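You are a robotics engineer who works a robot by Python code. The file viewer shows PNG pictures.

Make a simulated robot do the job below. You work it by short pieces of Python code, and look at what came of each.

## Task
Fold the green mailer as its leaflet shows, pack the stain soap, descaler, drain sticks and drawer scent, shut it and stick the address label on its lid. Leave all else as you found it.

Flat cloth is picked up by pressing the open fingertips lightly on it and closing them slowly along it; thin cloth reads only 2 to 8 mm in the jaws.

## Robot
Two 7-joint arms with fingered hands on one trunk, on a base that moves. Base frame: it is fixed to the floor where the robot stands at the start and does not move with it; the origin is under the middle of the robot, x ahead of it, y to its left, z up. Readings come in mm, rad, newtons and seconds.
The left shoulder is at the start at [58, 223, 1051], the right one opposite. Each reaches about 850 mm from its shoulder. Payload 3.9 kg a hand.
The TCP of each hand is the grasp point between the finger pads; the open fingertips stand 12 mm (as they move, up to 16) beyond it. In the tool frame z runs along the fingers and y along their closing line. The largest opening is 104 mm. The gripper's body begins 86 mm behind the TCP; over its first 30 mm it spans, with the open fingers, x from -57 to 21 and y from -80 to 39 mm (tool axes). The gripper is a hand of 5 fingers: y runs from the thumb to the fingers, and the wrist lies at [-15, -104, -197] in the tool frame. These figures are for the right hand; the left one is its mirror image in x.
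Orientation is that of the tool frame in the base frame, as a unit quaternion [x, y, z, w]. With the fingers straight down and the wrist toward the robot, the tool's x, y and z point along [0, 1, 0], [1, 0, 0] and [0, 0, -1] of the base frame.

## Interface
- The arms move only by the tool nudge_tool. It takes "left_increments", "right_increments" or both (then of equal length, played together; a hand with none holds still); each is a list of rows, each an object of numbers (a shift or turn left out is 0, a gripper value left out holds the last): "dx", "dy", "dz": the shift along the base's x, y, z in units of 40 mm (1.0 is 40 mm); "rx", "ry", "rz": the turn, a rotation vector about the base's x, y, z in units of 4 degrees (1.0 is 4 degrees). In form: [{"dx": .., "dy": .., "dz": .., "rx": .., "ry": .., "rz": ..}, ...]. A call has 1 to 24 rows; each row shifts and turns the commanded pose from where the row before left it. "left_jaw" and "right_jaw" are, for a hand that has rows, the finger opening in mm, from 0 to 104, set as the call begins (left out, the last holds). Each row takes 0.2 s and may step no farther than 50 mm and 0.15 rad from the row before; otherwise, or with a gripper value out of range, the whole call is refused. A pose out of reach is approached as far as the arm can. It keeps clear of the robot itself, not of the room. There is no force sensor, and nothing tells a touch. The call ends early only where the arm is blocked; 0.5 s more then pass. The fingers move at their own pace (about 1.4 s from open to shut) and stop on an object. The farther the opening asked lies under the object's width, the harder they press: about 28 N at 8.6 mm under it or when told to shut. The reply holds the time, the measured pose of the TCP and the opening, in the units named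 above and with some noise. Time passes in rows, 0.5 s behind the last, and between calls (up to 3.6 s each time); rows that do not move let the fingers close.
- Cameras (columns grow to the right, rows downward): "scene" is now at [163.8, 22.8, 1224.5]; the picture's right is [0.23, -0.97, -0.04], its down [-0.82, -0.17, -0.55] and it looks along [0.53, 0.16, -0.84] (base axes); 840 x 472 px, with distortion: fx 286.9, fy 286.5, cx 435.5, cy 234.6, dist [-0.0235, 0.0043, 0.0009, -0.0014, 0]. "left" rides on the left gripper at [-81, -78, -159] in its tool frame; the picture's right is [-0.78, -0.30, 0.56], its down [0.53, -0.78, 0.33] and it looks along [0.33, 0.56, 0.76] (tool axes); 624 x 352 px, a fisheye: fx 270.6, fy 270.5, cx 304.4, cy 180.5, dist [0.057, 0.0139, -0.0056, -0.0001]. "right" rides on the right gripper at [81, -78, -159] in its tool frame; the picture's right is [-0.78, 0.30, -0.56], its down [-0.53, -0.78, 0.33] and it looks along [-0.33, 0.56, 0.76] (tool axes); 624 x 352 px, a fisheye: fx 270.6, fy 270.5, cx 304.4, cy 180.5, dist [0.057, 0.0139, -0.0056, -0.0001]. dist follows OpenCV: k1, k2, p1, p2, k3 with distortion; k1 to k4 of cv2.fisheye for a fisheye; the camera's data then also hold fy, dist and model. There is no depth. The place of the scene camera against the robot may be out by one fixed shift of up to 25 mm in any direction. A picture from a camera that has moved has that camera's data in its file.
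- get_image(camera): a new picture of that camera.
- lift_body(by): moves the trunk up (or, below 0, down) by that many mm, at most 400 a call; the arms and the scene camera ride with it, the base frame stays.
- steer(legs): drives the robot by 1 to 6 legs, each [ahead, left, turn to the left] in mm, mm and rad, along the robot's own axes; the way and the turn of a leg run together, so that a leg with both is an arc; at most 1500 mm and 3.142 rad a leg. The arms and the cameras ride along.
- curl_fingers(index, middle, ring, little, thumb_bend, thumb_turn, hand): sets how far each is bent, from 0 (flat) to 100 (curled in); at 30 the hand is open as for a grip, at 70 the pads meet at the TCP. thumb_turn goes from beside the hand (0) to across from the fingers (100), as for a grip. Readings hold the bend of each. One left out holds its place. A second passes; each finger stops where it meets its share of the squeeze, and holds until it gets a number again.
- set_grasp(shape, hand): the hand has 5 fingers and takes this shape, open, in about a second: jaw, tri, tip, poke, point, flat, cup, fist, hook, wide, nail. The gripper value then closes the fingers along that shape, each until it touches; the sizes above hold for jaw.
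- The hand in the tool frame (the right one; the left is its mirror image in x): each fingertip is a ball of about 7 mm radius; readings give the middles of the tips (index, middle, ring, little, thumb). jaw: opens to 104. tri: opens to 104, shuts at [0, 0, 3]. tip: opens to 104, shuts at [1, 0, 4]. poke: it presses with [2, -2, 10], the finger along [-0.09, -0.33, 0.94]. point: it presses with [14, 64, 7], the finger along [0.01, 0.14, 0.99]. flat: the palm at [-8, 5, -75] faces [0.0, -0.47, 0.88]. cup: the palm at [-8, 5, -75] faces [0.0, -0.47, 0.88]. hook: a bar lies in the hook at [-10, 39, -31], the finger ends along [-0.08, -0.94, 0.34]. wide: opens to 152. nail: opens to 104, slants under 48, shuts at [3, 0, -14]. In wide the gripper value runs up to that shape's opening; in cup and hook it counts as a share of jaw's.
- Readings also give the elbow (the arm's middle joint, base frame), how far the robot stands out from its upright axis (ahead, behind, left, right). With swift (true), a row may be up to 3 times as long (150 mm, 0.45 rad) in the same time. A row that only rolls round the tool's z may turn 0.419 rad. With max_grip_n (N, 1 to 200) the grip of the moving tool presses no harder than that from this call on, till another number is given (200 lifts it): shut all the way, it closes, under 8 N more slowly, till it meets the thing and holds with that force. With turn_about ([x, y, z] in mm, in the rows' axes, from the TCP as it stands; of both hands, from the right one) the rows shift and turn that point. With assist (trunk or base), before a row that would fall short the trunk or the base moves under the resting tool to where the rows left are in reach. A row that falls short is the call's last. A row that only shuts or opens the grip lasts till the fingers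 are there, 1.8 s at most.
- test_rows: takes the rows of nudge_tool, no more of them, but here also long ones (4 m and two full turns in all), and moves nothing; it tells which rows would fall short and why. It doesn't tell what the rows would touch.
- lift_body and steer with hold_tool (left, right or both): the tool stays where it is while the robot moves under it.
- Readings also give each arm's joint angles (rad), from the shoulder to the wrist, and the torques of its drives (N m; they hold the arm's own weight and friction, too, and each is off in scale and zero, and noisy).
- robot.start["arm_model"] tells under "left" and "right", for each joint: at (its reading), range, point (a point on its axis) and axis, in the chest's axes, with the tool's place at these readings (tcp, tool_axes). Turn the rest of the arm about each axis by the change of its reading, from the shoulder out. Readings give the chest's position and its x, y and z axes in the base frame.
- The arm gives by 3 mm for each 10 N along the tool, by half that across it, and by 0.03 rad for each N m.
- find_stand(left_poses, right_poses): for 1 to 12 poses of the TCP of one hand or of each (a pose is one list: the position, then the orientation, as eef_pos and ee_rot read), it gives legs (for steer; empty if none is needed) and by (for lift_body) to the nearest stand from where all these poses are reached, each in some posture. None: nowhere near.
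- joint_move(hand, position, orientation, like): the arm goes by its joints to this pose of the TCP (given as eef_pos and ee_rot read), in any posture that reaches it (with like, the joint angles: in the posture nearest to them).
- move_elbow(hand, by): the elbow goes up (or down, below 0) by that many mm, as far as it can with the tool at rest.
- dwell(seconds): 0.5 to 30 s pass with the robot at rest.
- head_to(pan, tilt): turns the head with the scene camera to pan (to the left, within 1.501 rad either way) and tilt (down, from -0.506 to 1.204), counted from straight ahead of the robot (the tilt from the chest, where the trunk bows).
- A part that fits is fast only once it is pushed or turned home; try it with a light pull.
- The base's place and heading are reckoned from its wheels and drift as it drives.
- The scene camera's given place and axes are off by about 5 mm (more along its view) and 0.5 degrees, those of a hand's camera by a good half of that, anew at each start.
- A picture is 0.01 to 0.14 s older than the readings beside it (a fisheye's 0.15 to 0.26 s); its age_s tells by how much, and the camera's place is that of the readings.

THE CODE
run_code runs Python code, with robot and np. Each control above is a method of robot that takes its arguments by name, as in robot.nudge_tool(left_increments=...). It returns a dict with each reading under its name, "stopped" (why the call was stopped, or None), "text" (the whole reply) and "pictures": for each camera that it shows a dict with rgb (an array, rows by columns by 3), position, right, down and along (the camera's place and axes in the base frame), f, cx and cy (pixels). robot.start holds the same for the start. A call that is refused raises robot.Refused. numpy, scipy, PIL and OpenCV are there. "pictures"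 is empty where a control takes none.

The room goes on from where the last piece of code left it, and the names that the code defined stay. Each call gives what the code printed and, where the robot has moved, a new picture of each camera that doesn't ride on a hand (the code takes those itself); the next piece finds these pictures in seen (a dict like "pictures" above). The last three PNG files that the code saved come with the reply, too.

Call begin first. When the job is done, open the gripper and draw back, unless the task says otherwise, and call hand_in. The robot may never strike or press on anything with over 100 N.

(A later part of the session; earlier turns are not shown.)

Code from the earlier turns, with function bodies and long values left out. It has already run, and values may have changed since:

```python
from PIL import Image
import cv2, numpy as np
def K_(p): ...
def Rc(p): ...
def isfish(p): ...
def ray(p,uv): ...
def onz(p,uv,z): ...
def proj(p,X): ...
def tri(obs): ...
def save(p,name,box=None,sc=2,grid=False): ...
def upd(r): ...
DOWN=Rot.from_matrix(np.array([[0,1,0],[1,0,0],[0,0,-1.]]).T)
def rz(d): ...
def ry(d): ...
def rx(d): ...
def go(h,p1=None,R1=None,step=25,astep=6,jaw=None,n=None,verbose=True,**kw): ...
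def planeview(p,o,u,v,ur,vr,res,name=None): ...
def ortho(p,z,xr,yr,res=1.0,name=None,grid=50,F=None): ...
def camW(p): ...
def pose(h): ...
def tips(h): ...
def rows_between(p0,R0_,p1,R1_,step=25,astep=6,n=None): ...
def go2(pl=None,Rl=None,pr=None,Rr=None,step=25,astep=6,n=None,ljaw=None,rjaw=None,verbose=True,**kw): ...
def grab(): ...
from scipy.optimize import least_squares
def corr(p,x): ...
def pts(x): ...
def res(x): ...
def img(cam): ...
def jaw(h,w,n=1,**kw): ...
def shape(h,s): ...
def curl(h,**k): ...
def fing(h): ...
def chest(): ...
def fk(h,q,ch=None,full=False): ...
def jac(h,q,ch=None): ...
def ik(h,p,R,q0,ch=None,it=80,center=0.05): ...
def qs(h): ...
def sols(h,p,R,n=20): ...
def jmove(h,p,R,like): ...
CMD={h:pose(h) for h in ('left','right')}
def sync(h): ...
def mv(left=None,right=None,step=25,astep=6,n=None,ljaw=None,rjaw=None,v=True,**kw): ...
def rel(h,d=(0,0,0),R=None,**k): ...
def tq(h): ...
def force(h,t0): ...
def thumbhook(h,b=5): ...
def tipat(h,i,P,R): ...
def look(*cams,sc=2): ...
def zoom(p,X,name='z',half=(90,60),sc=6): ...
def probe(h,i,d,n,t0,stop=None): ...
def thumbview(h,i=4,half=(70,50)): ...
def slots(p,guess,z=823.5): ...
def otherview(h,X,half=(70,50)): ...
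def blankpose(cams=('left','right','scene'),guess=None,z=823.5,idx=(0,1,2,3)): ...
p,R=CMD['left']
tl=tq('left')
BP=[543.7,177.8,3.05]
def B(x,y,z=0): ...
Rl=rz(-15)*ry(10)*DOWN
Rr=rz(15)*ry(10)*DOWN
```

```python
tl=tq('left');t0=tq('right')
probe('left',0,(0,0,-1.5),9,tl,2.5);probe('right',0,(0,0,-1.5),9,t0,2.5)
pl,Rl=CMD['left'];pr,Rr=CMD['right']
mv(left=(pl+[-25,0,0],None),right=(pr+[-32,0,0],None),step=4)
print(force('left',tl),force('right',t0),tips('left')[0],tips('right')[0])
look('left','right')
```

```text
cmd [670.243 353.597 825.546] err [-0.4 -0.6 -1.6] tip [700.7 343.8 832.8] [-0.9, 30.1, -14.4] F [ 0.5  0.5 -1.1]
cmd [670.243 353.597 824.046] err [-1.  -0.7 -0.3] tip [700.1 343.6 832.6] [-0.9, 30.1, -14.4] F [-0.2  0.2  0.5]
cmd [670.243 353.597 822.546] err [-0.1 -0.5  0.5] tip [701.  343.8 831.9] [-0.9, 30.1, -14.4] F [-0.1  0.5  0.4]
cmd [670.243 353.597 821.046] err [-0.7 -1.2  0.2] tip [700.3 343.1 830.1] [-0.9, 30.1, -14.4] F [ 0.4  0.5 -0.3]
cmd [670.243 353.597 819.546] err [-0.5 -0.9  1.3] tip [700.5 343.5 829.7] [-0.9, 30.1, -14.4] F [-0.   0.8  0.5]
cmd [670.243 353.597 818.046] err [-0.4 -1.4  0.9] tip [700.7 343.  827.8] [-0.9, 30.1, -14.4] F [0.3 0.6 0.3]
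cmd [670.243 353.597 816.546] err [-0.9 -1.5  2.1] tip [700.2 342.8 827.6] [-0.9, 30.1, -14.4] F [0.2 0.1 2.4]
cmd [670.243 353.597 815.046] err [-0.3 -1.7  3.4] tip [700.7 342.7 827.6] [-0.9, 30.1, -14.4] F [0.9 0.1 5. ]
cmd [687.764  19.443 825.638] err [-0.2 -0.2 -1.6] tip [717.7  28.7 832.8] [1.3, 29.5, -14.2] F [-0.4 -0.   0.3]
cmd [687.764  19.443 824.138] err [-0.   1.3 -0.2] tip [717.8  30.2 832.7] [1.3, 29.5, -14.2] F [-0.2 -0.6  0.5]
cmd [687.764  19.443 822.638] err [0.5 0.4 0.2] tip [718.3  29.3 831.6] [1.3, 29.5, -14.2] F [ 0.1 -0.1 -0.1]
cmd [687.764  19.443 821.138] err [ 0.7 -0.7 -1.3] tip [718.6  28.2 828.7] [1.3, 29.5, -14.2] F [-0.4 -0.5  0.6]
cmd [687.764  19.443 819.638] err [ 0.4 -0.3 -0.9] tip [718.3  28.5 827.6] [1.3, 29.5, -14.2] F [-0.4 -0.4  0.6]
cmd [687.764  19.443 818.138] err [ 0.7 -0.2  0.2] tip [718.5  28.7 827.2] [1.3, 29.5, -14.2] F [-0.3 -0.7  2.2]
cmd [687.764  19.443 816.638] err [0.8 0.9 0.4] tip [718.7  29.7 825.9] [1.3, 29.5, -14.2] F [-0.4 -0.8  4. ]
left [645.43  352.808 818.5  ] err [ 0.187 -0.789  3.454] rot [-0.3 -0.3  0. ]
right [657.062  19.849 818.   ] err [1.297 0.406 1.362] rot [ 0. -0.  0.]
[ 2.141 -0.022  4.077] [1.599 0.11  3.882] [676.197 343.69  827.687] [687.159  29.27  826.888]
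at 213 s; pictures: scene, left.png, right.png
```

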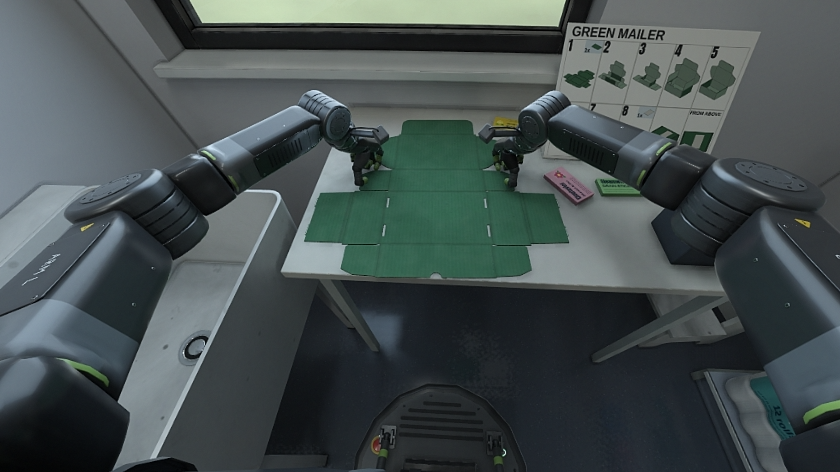

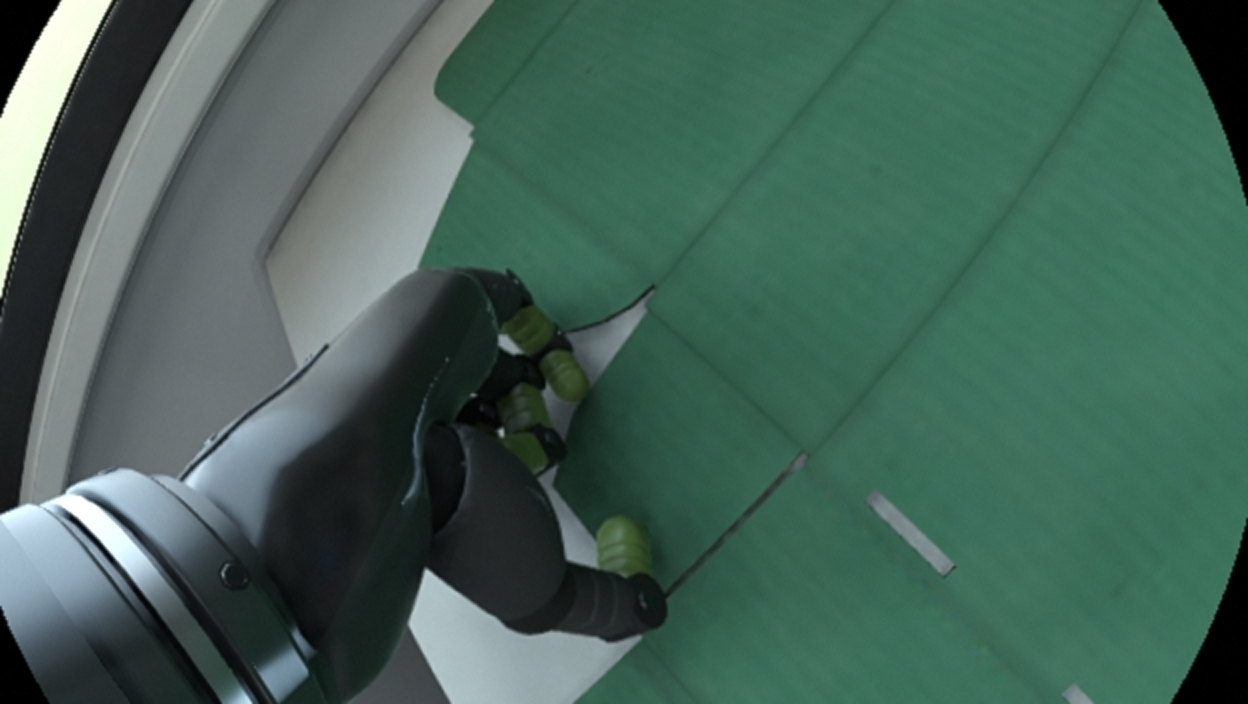

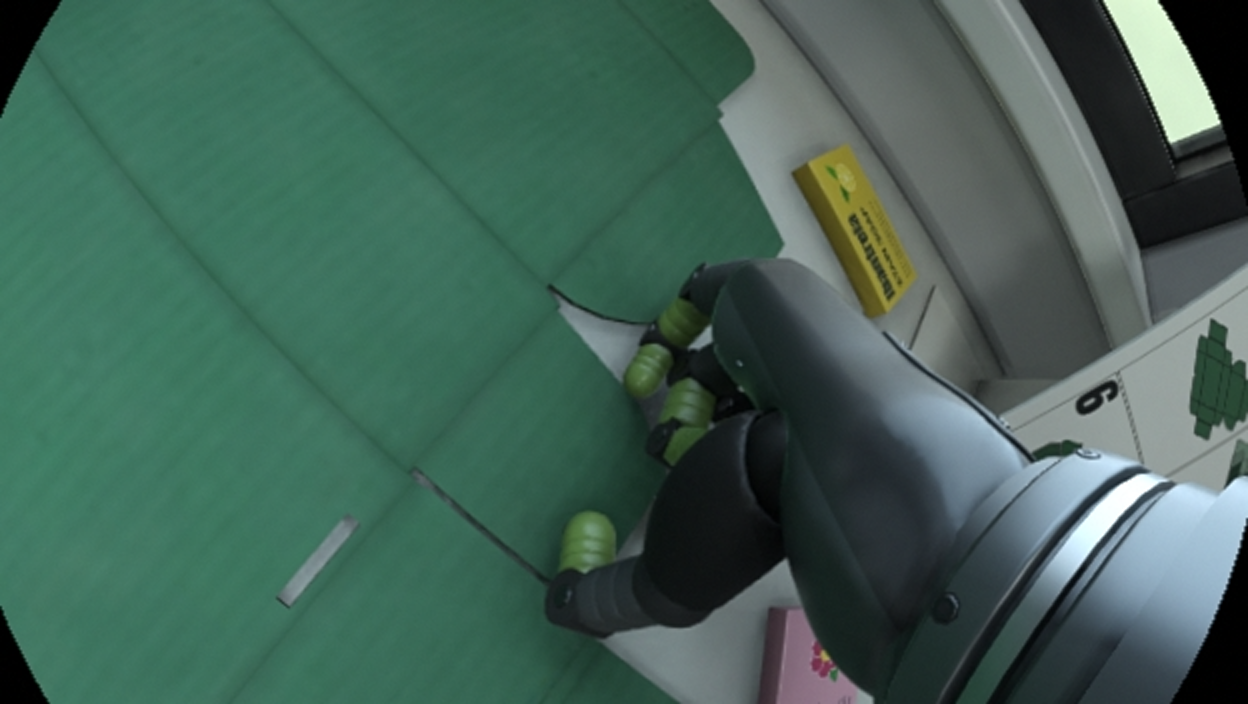

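```python
pl,Rl=CMD['left'];pr,Rr=CMD['right']
mv(left=(pl+[-53,-4,0],None),right=(pr+[-63,-4,0],None),step=5)
print(force('left',tl),force('right',t0),tips('left')[0],tips('right')[0])
pl,Rl=CMD['left'];pr,Rr=CMD['right']
mv(left=[(pl+[5,0,3],None),(pl+[5,0,80],None)],right=[(pr+[5,0,3],None),(pr+[5,0,80],None)])
mv(left=([450,380,960],rz(-30)*DOWN),right=([450,-30,960],rz(30)*DOWN))
LOC=np.array([[40.6,114,0],[-40.6,114,0],[40.6,-114,0],[-40.6,-114,0]])
def fitpose(S,idx=range(4)):
    idx=[i for i in idx if not np.isnan(S[i][0])];a=LOC[idx,:2];b=np.array(S)[idx]
    am,bm=a.mean(0),b.mean(0);H=(a-am).T@(b-bm);th=np.arctan2(H[0,1]-H[1,0],H[0,0]+H[1,1])
    R=np.array([[np.cos(th),-np.sin(th)],[np.sin(th),np.cos(th)]]);c=bm-R@am
    return [round(float(c[0]),1),round(float(c[1]),1),round(float(np.degrees(th)),2)],round(float(np.abs(a@R.T+c-b).max()),1)
def blankpose(cams=('left','right','scene'),z=823):
    G=np.array([B(*l) for l in LOC])[:,:2]
    for c in cams:
        S=slots(img(c),G,z);print(c,S.round(1).tolist(),fitpose(S))
BP=[470,177,0];blankpose()
```

```text
left [592.041 347.36  817.5  ] err [-0.202 -2.237  2.454] rot [-0.3 -0.3  0. ]
right [594.556  13.433 818.9  ] err [ 1.792 -2.01   2.262] rot [ 0.  -0.4  0. ]
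[ 1.992 -0.163  5.59 ] [1.766 0.707 4.609] [622.808 338.242 826.687] [624.601  22.861 827.955]
left [596.052 350.665 895.6  ] err [-1.191  1.068  0.554] rot [-0.  -0.1  0. ]
right [599.843  17.008 899.3  ] err [2.079 1.564 2.662] rot [ 0. -0.  0.]
left [448.355 377.381 962.2  ] err [-1.645 -2.619  2.2  ] rot [ 0.3 -0.   0.2]
right [449.177 -31.607 961.9  ] err [-0.823 -1.607  1.9  ] rot [-0.2  0.1 -0. ]
left [[506.2, 296.6], [425.9, 295.8], [508.9, 69.3], [428.6, 68.7]] ([467.4, 182.6, 0.67], 0.6)
right [[505.9, 294.2], [426.8, 293.0], [509.8, 67.2], [429.2, 66.4]] ([467.9, 180.2, 0.78], 1.1)
scene [[504.4, 294.6], [423.0, 293.9], [507.2, 65.9], [426.7, 65.0]] ([465.3, 179.8, 0.79], 0.6)
at 220 s; pictures: scene
```

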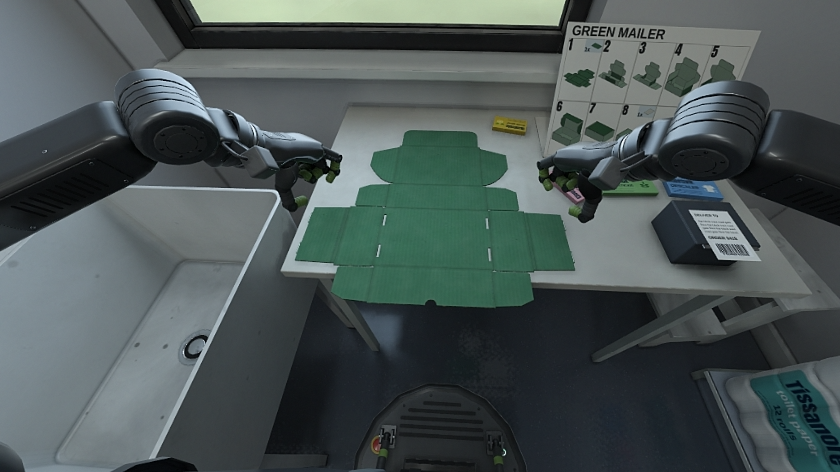

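```python
BP=[467.5,181,0.75]
shape('left','poke');shape('left','poke');fing('left')
Rl=rz(-85)*DOWN
mv(left=tipat('left',0,B(5,65,50),Rl));mv(left=tipat('left',0,B(5,65,12),Rl));tl=tq('left')
probe('left',0,(0,0,-2.5),8,tl,11)
curl('right',index=0,middle=0,ring=0,little=0);curl('right',index=0,middle=0,ring=0,little=0);curl('right',index=0,middle=0,ring=0,little=0);fing('right')
Rr=rz(15)*ry(-15)*DOWN
mv(right=tipat('right',4,B(-172,-80,70),Rr));print(qs('right'))
mv(right=tipat('right',4,B(-172,-80,-14),Rr));print(tips('right'))
mv(right=tipat('right',4,B(-144,-80,-14),Rr))
look('right','left')
```

```text
poke 0.0 [71.0, 93.0, 95.0, 96.0, 100.0, 100.0] [[-3.2, -0.8, 3.2], [9.2, -4.0, -48.1], [24.5, -7.1, -55.5], [36.8, -9.1, -61.8], [-5.8, -2.7, -41.6]]
left [473.836 245.08  876.5  ] err [-1.071 -0.462  1.3  ] rot [-0.1 -0.1  0.4]
left [474.971 244.975 837.3  ] err [ 0.398 -0.939  0.5  ] rot [-0.2  0.1  0.3]
cmd [474.573 245.914 834.3  ] err [-0. -1.  1.] tip [471.6 245.  832.5] [-2.9, -0.4, 2.8] F [0.3 0.7 1. ]
cmd [474.573 245.914 831.8  ] err [-0.3 -0.8  2. ] tip [471.4 245.2 831. ] [-2.9, -0.4, 2.8] F [0.1 0.7 2.7]
cmd [474.573 245.914 829.3  ] err [-1.2 -2.4  2.8] tip [470.6 245.1 829.6] [-2.6, -1.8, 2.5] F [ 0.3 -0.6  6.3]
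cmd [474.573 245.914 826.8  ] err [-1.2 -2.4  5.2] tip [470.6 245.1 829.5] [-2.6, -1.8, 2.5] F [-0.1  0.   9.7]
cmd [474.573 245.914 824.3  ] err [-1.1 -2.6  7.8] tip [470.7 244.8 829.6] [-2.6, -1.8, 2.5] F [-0.4  1.4 14.6]
fingers 113.0 [0.0, 3.0, 6.0, 2.0, 38.0, 100.0] [[11.0, 96.4, -23.4], [-10.9, 102.9, -17.0], [-32.2, 92.2, -19.3], [-52.4, 74.6, -34.6], [1.2, -30.6, -14.0]]
!! None ['right hand out of reach, approached as far as the arm can: row 6 (row 6: joint 4 at its end (1 is at the shoulder); short by 13.0 mm and 0.017 rad)']
right [368.616  65.026 910.3  ] err [ 39.694 -41.158  23.903] rot [-2.2  4.4  5. ]
[ 1.293  0.798 -1.562  2.512  0.442 -1.459  1.381]
right [329.275 105.144 802.6  ] err [ 0.352 -1.04   0.203] rot [ 0.4  0.3 -0.3]
[[410.135 136.892 851.219]
 [426.45  119.274 847.742]
 [422.721  96.566 850.905]
 [404.757  68.149 856.448]
 [296.902  97.867 808.33 ]]
right [357.798 104.622 802.6  ] err [ 0.878 -1.929  0.203] rot [ 0.2  0.3 -0.5]
at 238 s; pictures: scene, right.png, left.png
```

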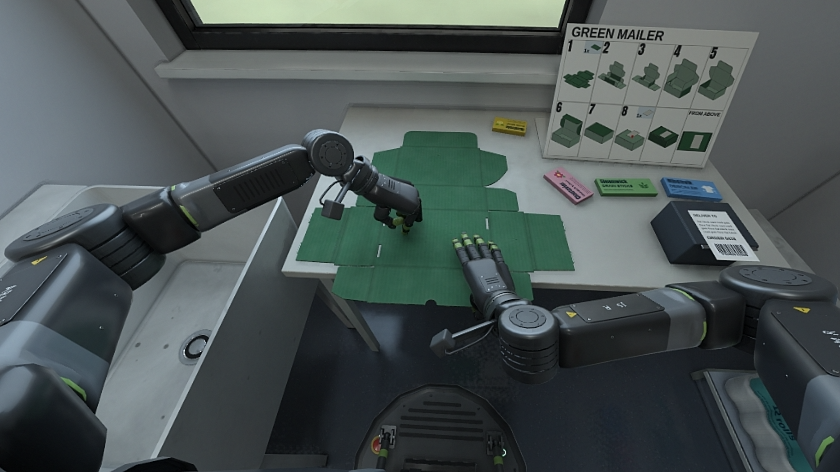

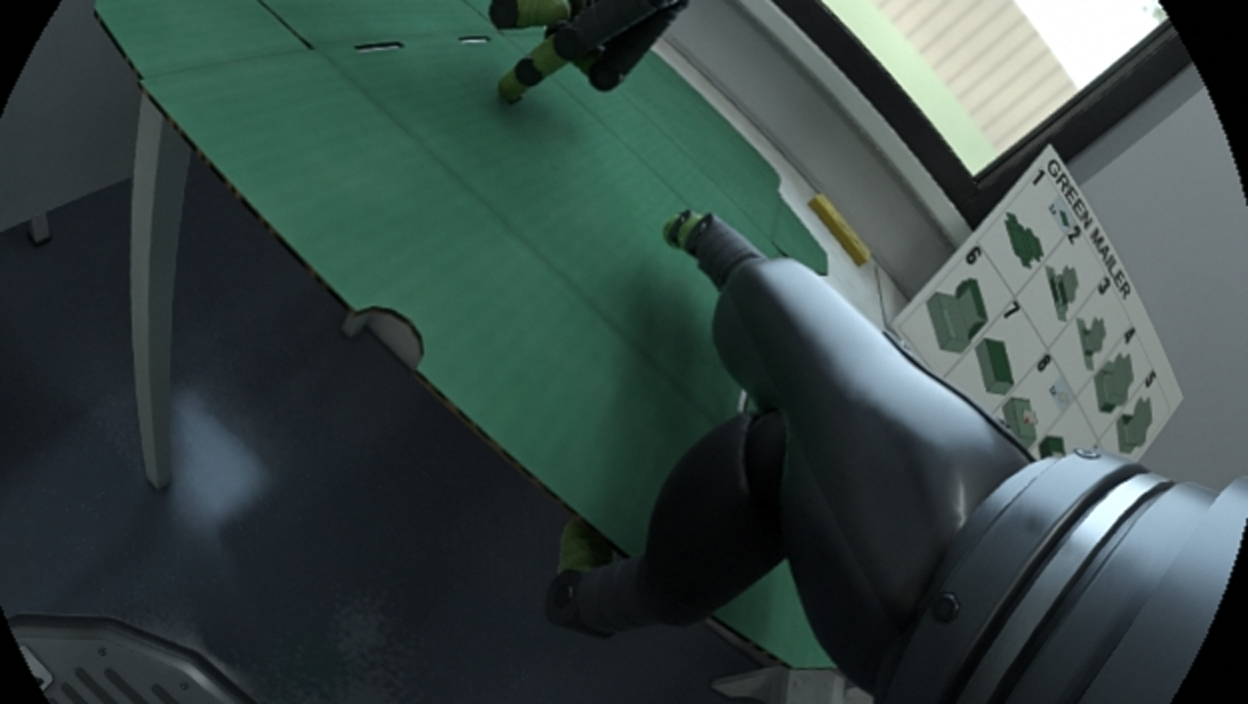

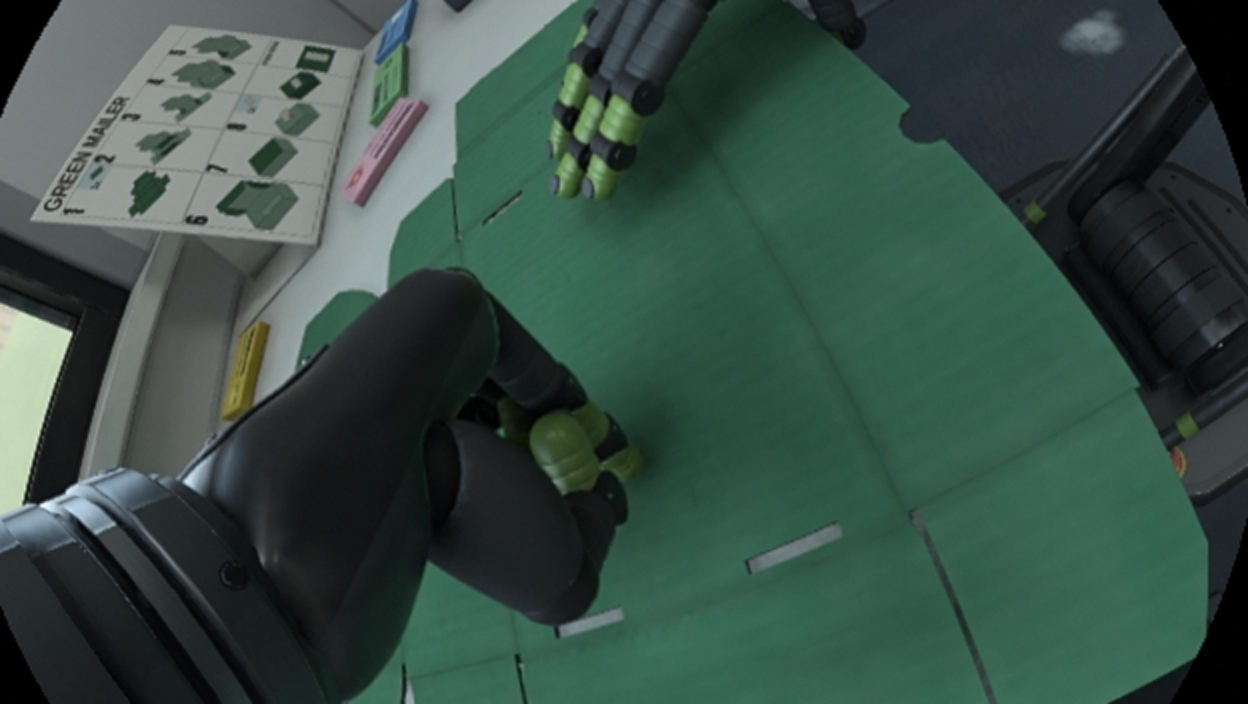

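```python
_mv=mv
class Short(Exception): pass
def mv(*a,**k):
    if not _mv(*a,**k): raise Short()
def fw(th,r=66,y=-80,off=8):
    t=np.radians(th);return B(-76.5-r*np.cos(t)-off*np.sin(t),y,1+r*np.sin(t)-off*np.cos(t))
t0=tq('right')
for th,pit in ((0,-13),(10,-10),(20,-7),(30,-5),(45,-5),(60,-5)):
    mv(right=tipat('right',4,fw(th),rz(15)*ry(pit)*DOWN),step=6,v=False)
    print(th,tips('right')[4].round(1),force('right',t0).round(1),force('left',tl).round(1),qs('right')[3])
look('right','left')
```

```text
0 [326.4  98.2 813.3] [-0.5 -0.5 -0.1] [-1.2  3.5 14.9] 2.314
10 [327.   98.5 825. ] [ 1.2  0.6 -3.3] [-2.1  3.9 15.7] 2.33
20 [327.3  98.  835.4] [ 0.6 -1.3 -3.4] [-1.8  3.9 16.4] 2.334
30 [332.3  95.6 845.8] [ 0.5 -1.  -4.7] [-1.4  3.5 16.5] 2.332
45 [338.7  97.7 861.3] [-1.  -2.3 -4.5] [-0.7  3.7 16.8] 2.328
60 [353.2  97.2 874.8] [-2.2 -2.  -4. ] [ 1.1  3.8 16.7] 2.306
at 243 s; pictures: scene, right.png, left.png
```

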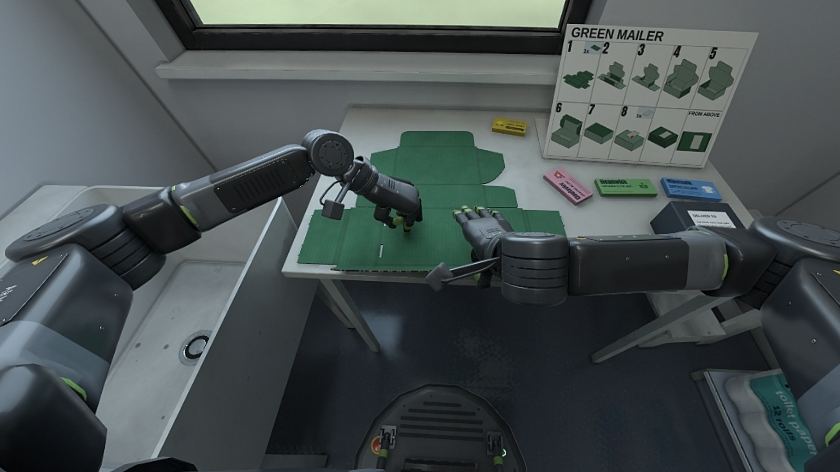

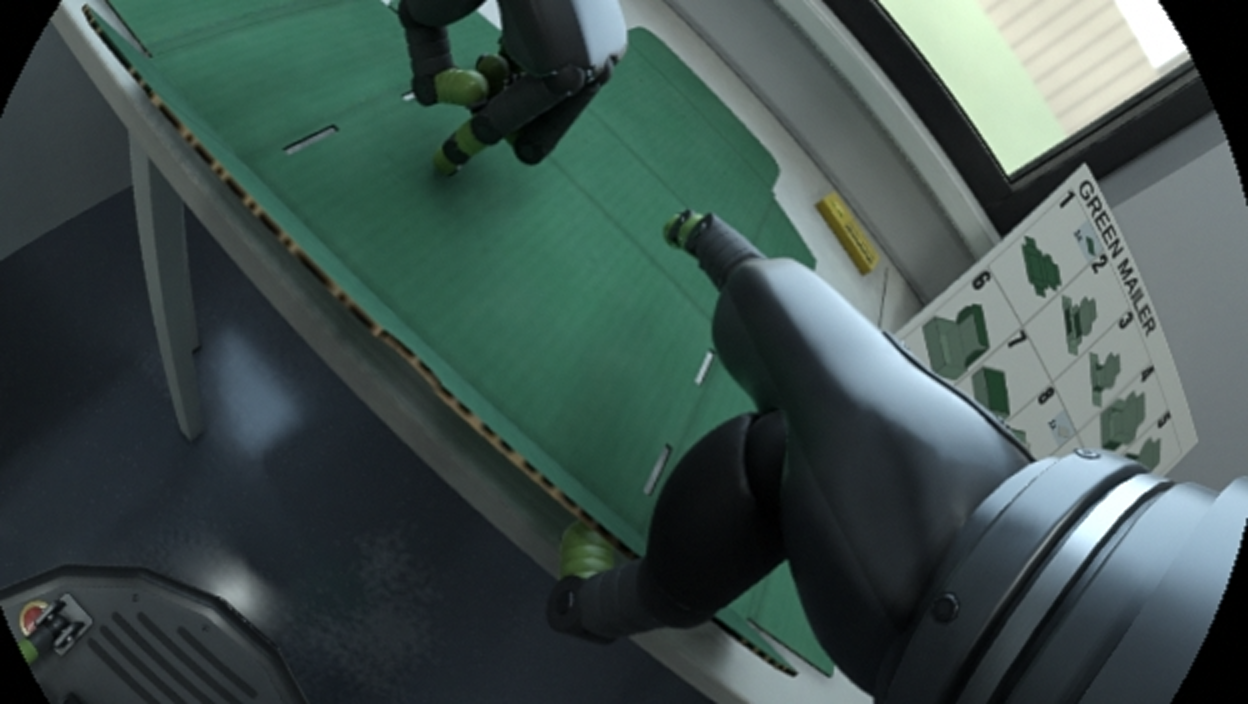

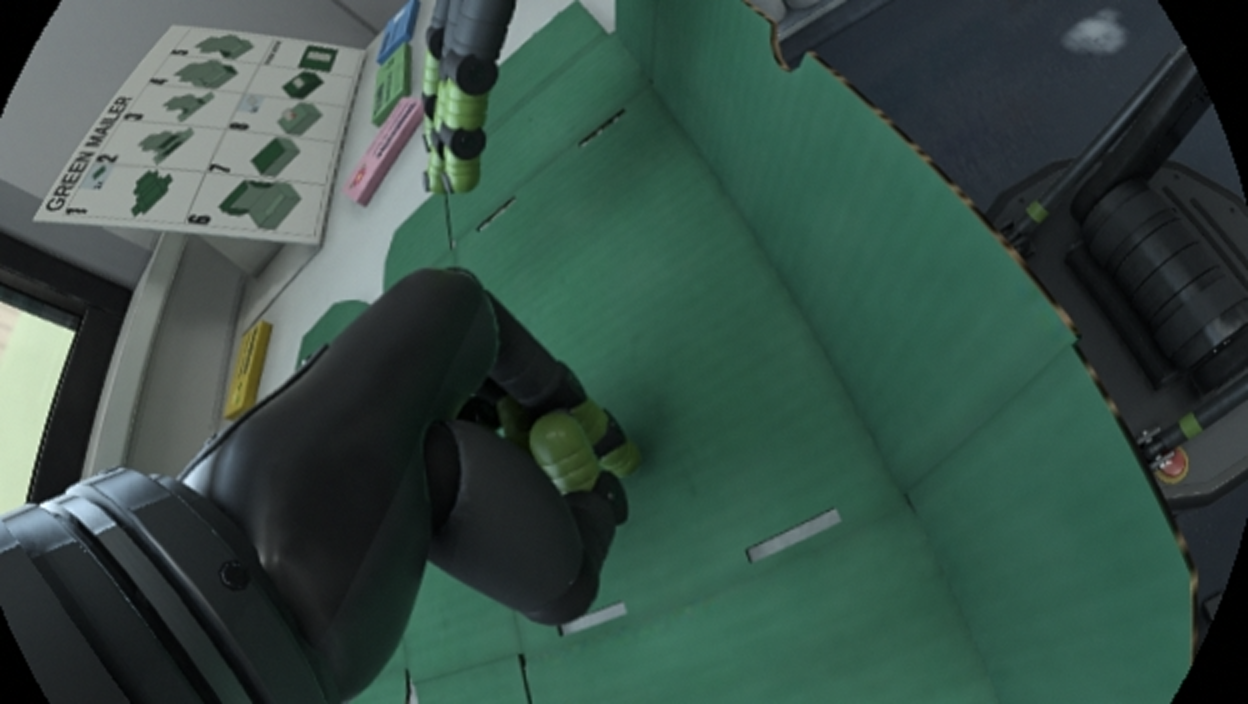

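```python
def T(R=None,t=(0,0,0)):
    M=np.eye(4);M[:3,3]=t
    if R is not None:M[:3,:3]=R.as_matrix()
    return M
def ap(M,P): P=np.array(P,float).reshape(-1,3);return P@M[:3,:3].T+M[:3,3]
ANG=dict(F=60,Bk=0,FL=0,FR=0,BL=0,BR=0,lid=0,tuck=0,DL=0,DR=0,SL=0,SR=0,TL=0,TR=0,IL=0,IR=0)
def mir(P,s): return [(a,b*s,0) for a,b in P]
def frames(A=None,bp=None):
    A={**ANG,**(A or {})};bp=BP if bp is None else bp
    M0=T(rz(bp[2]),(bp[0],bp[1],823.0));Fr={'base':M0}
    # every panel frame: x runs out from its hinge, y along the hinge, z is the inner face normal
    def ch(M,t,yaw,a): return M@T(rz(yaw),t)@T(ry(-a))
    Fr['F']=ch(M0,(-76.5,0,0),180,A['F']);Fr['Bk']=ch(M0,(76.5,0,0),0,A['Bk'])
    Fr['FL']=ch(Fr['F'],(0,-117,0),-90,A['FL']);Fr['FR']=ch(Fr['F'],(0,117,0),90,A['FR'])
    Fr['BL']=ch(Fr['Bk'],(0,117,0),90,A['BL']);Fr['BR']=ch(Fr['Bk'],(0,-117,0),-90,A['BR'])
    Fr['lid']=ch(Fr['Bk'],(78,0,0),0,A['lid']);Fr['tuck']=ch(Fr['lid'],(150,0,0),0,A['tuck'])
    Fr['DL']=ch(Fr['lid'],(0,110,0),90,A['DL']);Fr['DR']=ch(Fr['lid'],(0,-110,0),-90,A['DR'])
    for s,k in ((1,'L'),(-1,'R')):
        Fr['S'+k]=ch(M0,(0,120.5*s,0),90*s,A['S'+k]);Fr['T'+k]=ch(Fr['S'+k],(78,0,0),0,A['T'+k]);Fr['I'+k]=ch(Fr['T'+k],(8,0,0),0,A['I'+k])
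    return Fr
ear=[(0,3),(68,4),(72,7),(72,60),(48,72),(0,75)]
dust=[(0,1),(17,6),(34,17),(50,36),(68,65),(68,119),(0,143)]
rect=lambda a,w,w2=None:[(0,-w,0),(a,-(w2 or w),0),(a,(w2 or w),0),(0,w,0)]
POLY={'base':[(-76.5,-120.5,0),(76.5,-120.5,0),(76.5,120.5,0),(-76.5,120.5,0)],
 'F':[(0,-117,0),(77,-117,0),(77,-11,0),(67,0,0),(77,11,0),(77,117,0),(0,117,0)],'Bk':rect(78,117),
 'FL':mir(ear,1),'FR':mir(ear,-1),'BL':mir(ear,-1),'BR':mir(ear,1),'lid':rect(150,110),
 'tuck':[(0,-104.5,0),(55,-104.5,0),(67,-99,0),(72,-87,0),(72,87,0),(67,99,0),(55,104.5,0),(0,104.5,0)],
 'DL':mir(dust,-1),'DR':mir(dust,1),'SL':rect(78,77.5),'SR':rect(78,77.5),'TL':rect(8,73),'TR':rect(8,73),'IL':rect(75,73,70.5),'IR':rect(75,73,70.5)}
def overlay(p,name=None,A=None,bp=None,sc=2,only=None,box=None):
    a=cv2.resize(p['rgb'],None,fx=sc,fy=sc,interpolation=cv2.INTER_CUBIC);Fr=frames(A,bp)
    for k,M in Fr.items():
        if only and k not in only: continue
        P=ap(M,POLY[k]);P=np.vstack([P,P[:1]])
        for i in range(len(P)-1):
            n=max(2,int(np.linalg.norm(P[i+1]-P[i])/6));Q=np.linspace(P[i],P[i+1],n)
            ok=((Q-p['position'])@p['along'])>15
            for u,v in proj(p,Q)[ok]:
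                if abs(u)<3000 and abs(v)<3000: cv2.circle(a,(int(round((u+.5)*sc)),int(round((v+.5)*sc))),1,(255,60,60),-1)
    if box: a=a[int(box[1]*sc):int(box[3]*sc),int(box[0]*sc):int(box[2]*sc)]
    if name: Image.fromarray(a).save(name+'.png')
    return a
def fit(obs,keys,bp=True,setit=True):
    """obs: (cam,uv,panel,local xy)"""
    def un(x):
        b=list(x[:3]) if bp else BP;return dict(zip(keys,x[3:])),b
    def f(x):
        A,b=un(x);Fr=frames(A,b)
        return np.concatenate([proj(p,ap(Fr[k],[l[0],l[1],0]))[0]-np.array(uv) for p,uv,k,l in obs]+[(x[:3]-np.array(BP))*0.01])
    s=least_squares(f,np.r_[BP,[ANG[k] for k in keys]].astype(float));A,b=un(s.x)
    print({k:round(float(v),1) for k,v in A.items()},np.round(b,1),'res',np.abs(s.fun[:-3]).max().round(1))
    if setit: ANG.update({k:float(v) for k,v in A.items()});BP[:]=[float(v) for v in b]
BP=[470,182,2.0];blankpose(('left','right'))
```

```text
left [[514.6, 287.9], [425.5, 292.6], [515.0, 71.4], [435.6, 67.7]] ([472.6, 179.9, 1.16], 6.8)
right [[517.3, 302.2], [424.1, 290.4], [530.8, 62.8], [431.9, 52.1]] ([476.0, 176.9, 3.07], 9.7)
at 243 s; pictures: none, as the robot has not moved
```

```python
BP[:]=[470.6,182,2.5]
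Rr=rz(15)*ry(-5)*DOWN
for th in (72,84,95):
    mv(right=tipat('right',4,fw(th,62),Rr),step=6,v=False)
    print(th,tips('right')[4].round(1),force('right',t0).round(1),force('left',tl).round(1))
A=img('left');overlay(A,'a',dict(F=95))
mv(right=[tipat('right',4,fw(th,62),Rr) for th in (80,65,50)],step=8);upd(robot.dwell(seconds=2))
A2=img('left');overlay(A2,'b',dict(F=70))
look('right')
```

```text
72 [372.   95.  880.2] [-4.1 -1.9 -1.3] [ 3.1  3.1 16.2]
84 [382.7  97.1 882.9] [-3.9 -2.8 -1. ] [ 3.4  2.5 15.9]
95 [396.6  98.8 885.6] [-2.9 -2.2 -2.6] [ 3.5  1.6 15.7]
right [385.912 104.146 852.2  ] err [ 1.925 -2.06  -1.839] rot [ 0.1  0.2 -0.3]
at 250 s; pictures: scene, a.png, b.png, right.png
```

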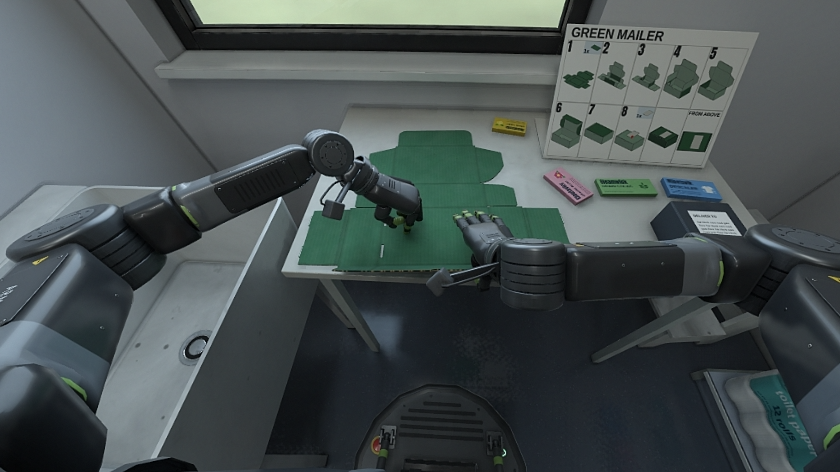

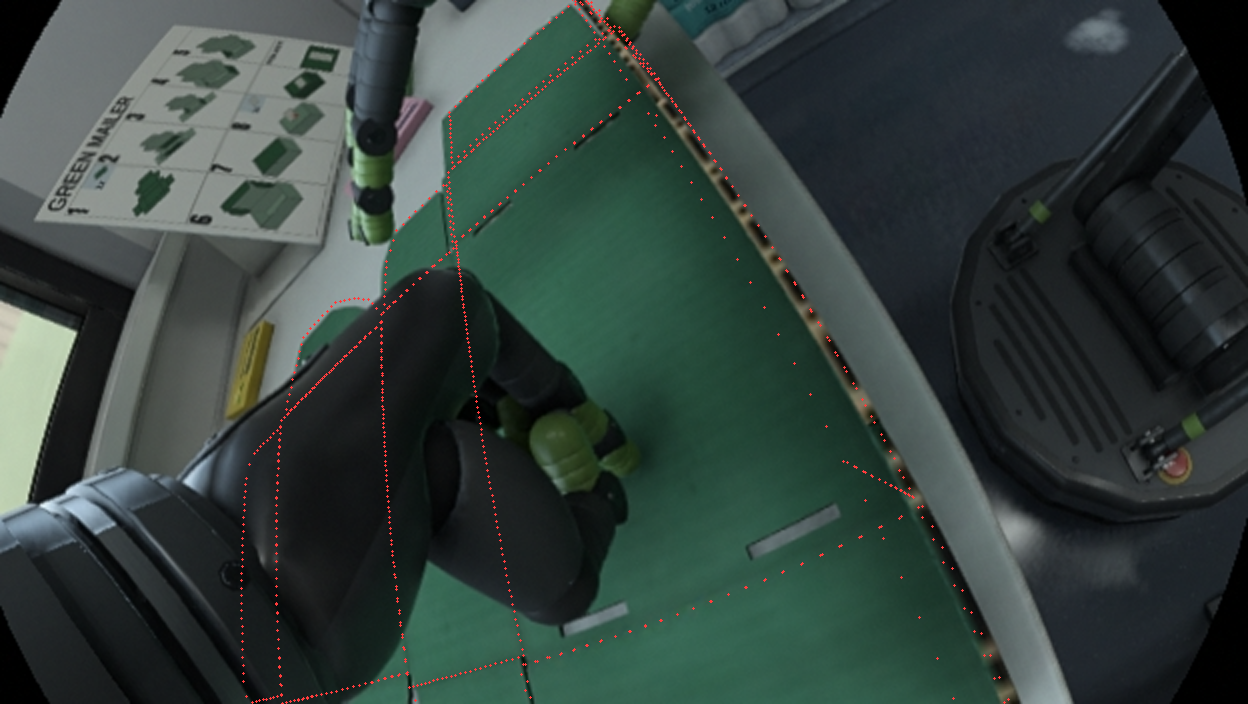

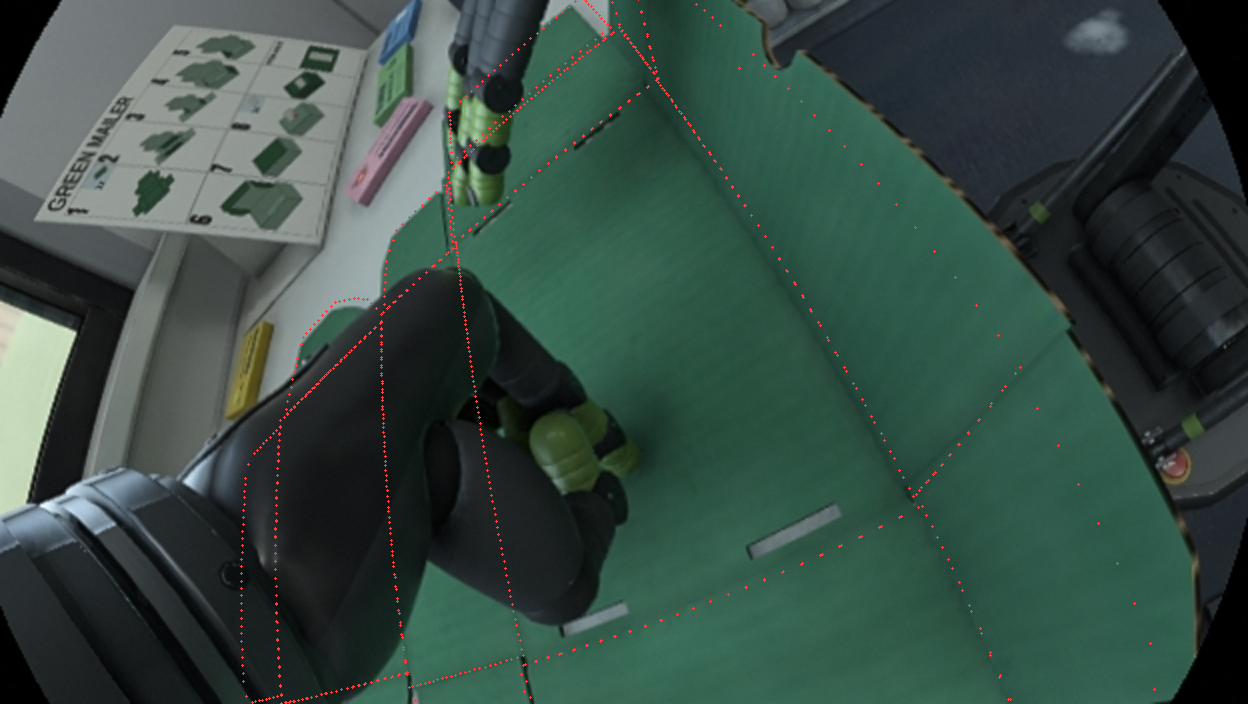

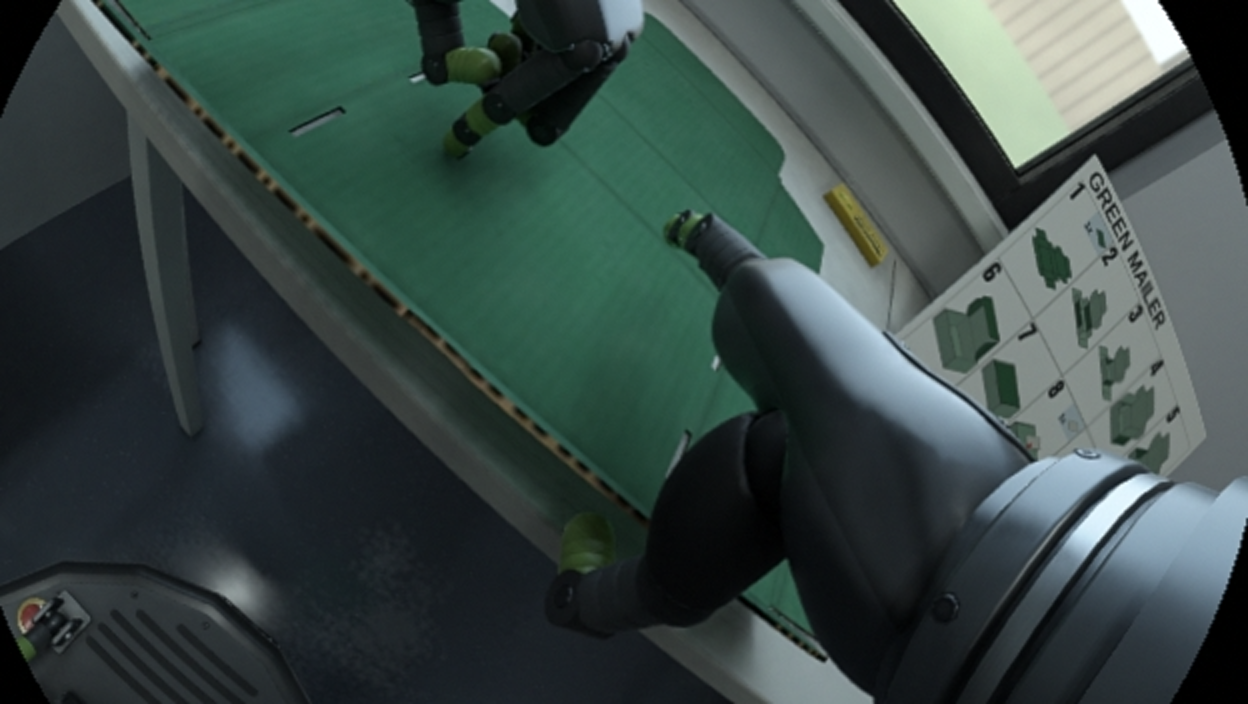

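```python
fit([(A2,(534.5,160.5),'F',(77,-117)),(A2,(401,26),'F',(77,-11)),(A2,(455,247),'F',(0,-117)),(A2,(328,40),'F',(0,117))],['F'])
mv(right=[tipat('right',4,fw(th,62),Rr) for th in (65,80,95,105,115,125)],step=8);print(force('right',t0),force('left',tl))
A=img('left');overlay(A,'a',dict(F=125))
mv(right=[tipat('right',4,fw(th,62),Rr) for th in (110,95,80,65)],step=8);upd(robot.dwell(seconds=2))
A2=img('left');overlay(A2,'b',dict(F=85))
```

```text
{'F': 56.9} [472.3 180.2   2.9] res 4.7
right [461.556 103.729 864.9  ] err [ 1.674 -1.625 -2.014] rot [ 0.1  0.2 -0.3]
[-4.227 -1.446 -2.139] [ 3.906  1.045 15.01 ]
right [399.728  98.553 862.3  ] err [ 1.109 -2.437 -1.412] rot [ 0.2  0.1 -0.3]
at 259 s; pictures: scene, a.png, b.png
```

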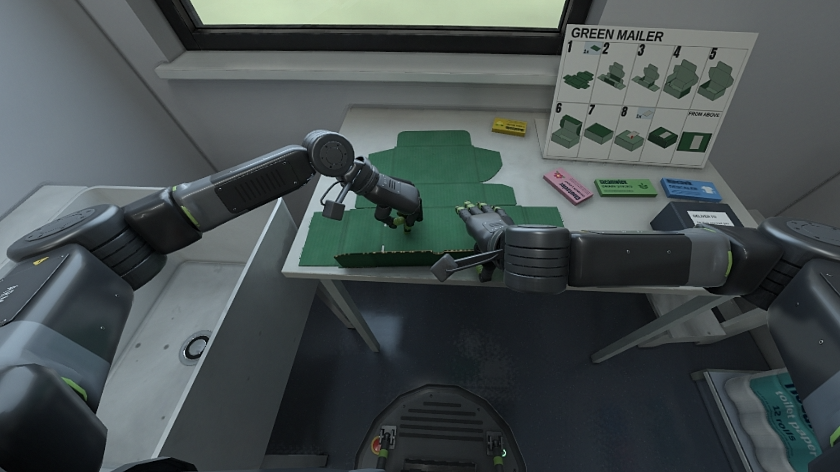

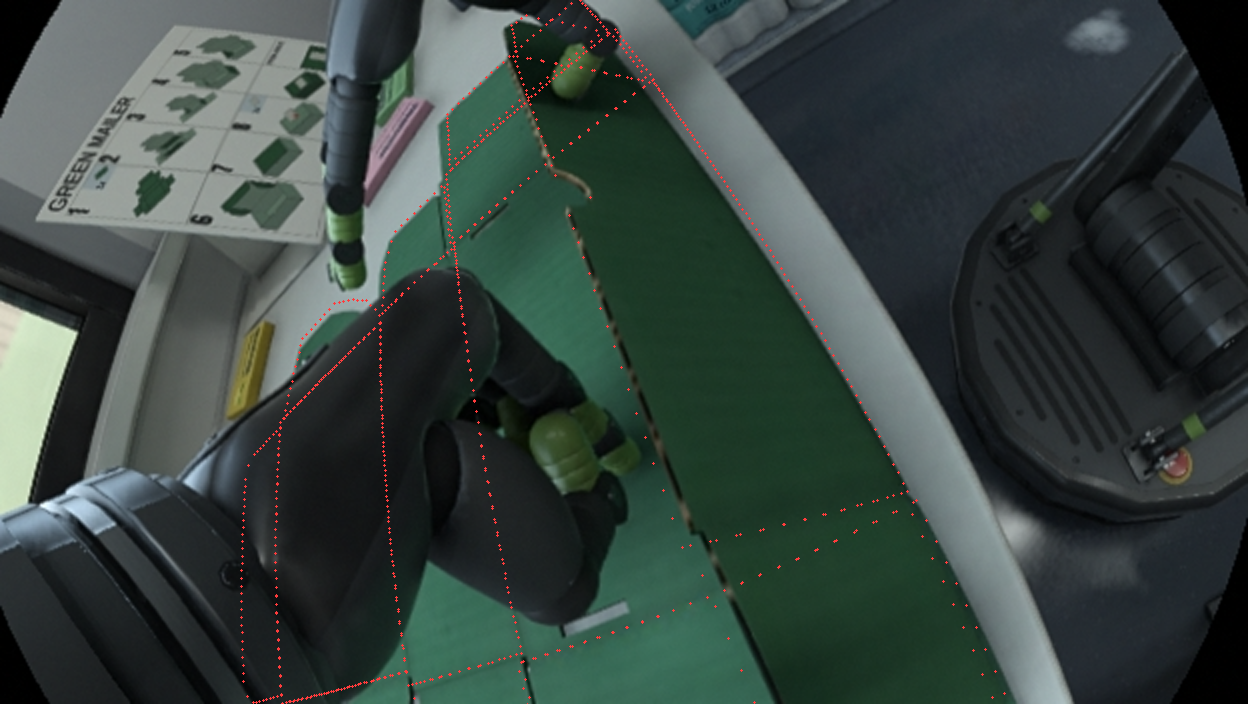

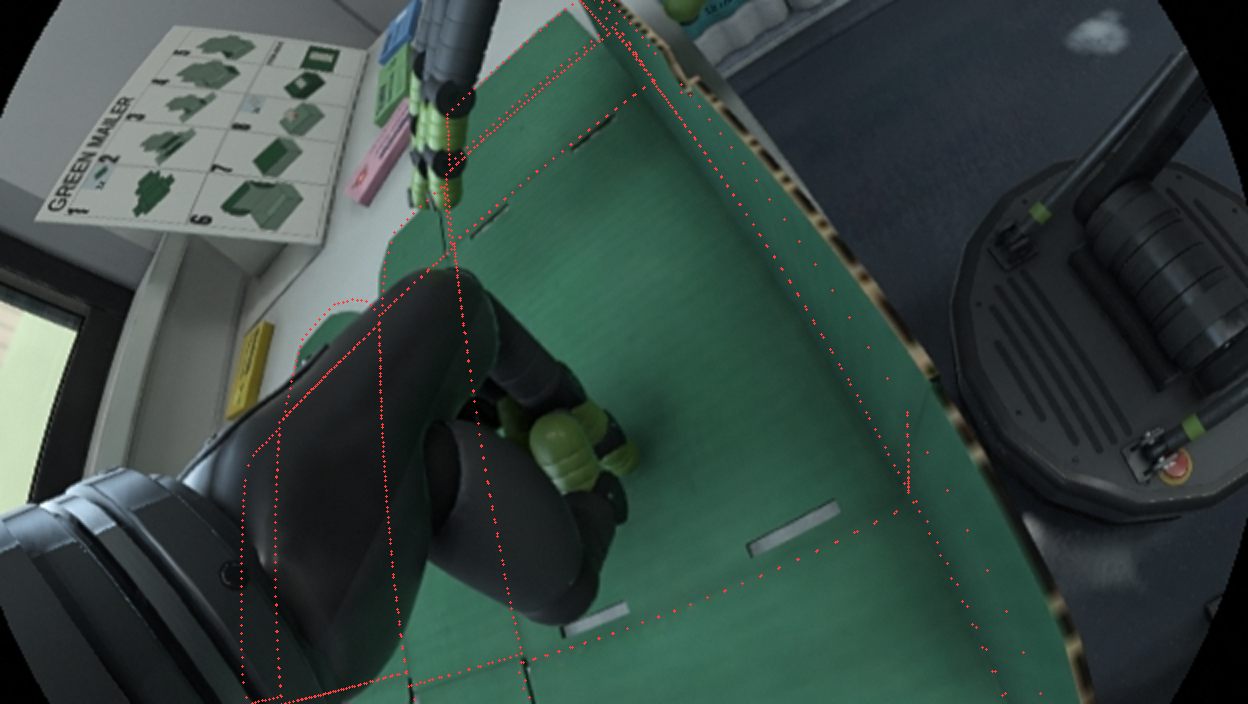

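```python
print(slots(A2,np.array([B(*l) for l in LOC])[:,:2],823))
fit([(A2,(467,189),'F',(77,-117)),(A2,(349,38),'F',(77,-11)),(A2,(455,246),'F',(0,-117)),(A2,(397,264),'base',(-40.6,114)),(A2,(297,66),'base',(-40.6,-114)),(A2,(245,110),'base',(40.6,-114))],['F'])
mv(right=[tipat('right',4,fw(th,62),Rr) for th in (80,95,110,120,128,134)],step=8);print(force('right',t0),force('left',tl))
A=img('left');overlay(A,'a',dict(F=134))
mv(right=[tipat('right',4,fw(th,62),Rr) for th in (120,105,90,70)],step=8);upd(robot.dwell(seconds=2))
A2=img('left');overlay(A2,'b',dict(F=90))
```

```text
[[515.986 287.134]
 [425.754 289.644]
 [523.012  70.776]
 [443.84   64.237]]
{'F': 80.1} [474.4 180.6   4.1] res 3.3
right [472.628 103.646 860.7  ] err [ 0.562 -1.868 -0.388] rot [ 0.   0.1 -0.4]
[-3.976 -1.12  -1.923] [ 3.745  0.613 14.766]
right [407.489  97.894 866.   ] err [ 0.424 -1.542 -1.705] rot [ 0.  -0.  -0.5]
at 266 s; pictures: scene, a.png, b.png
```

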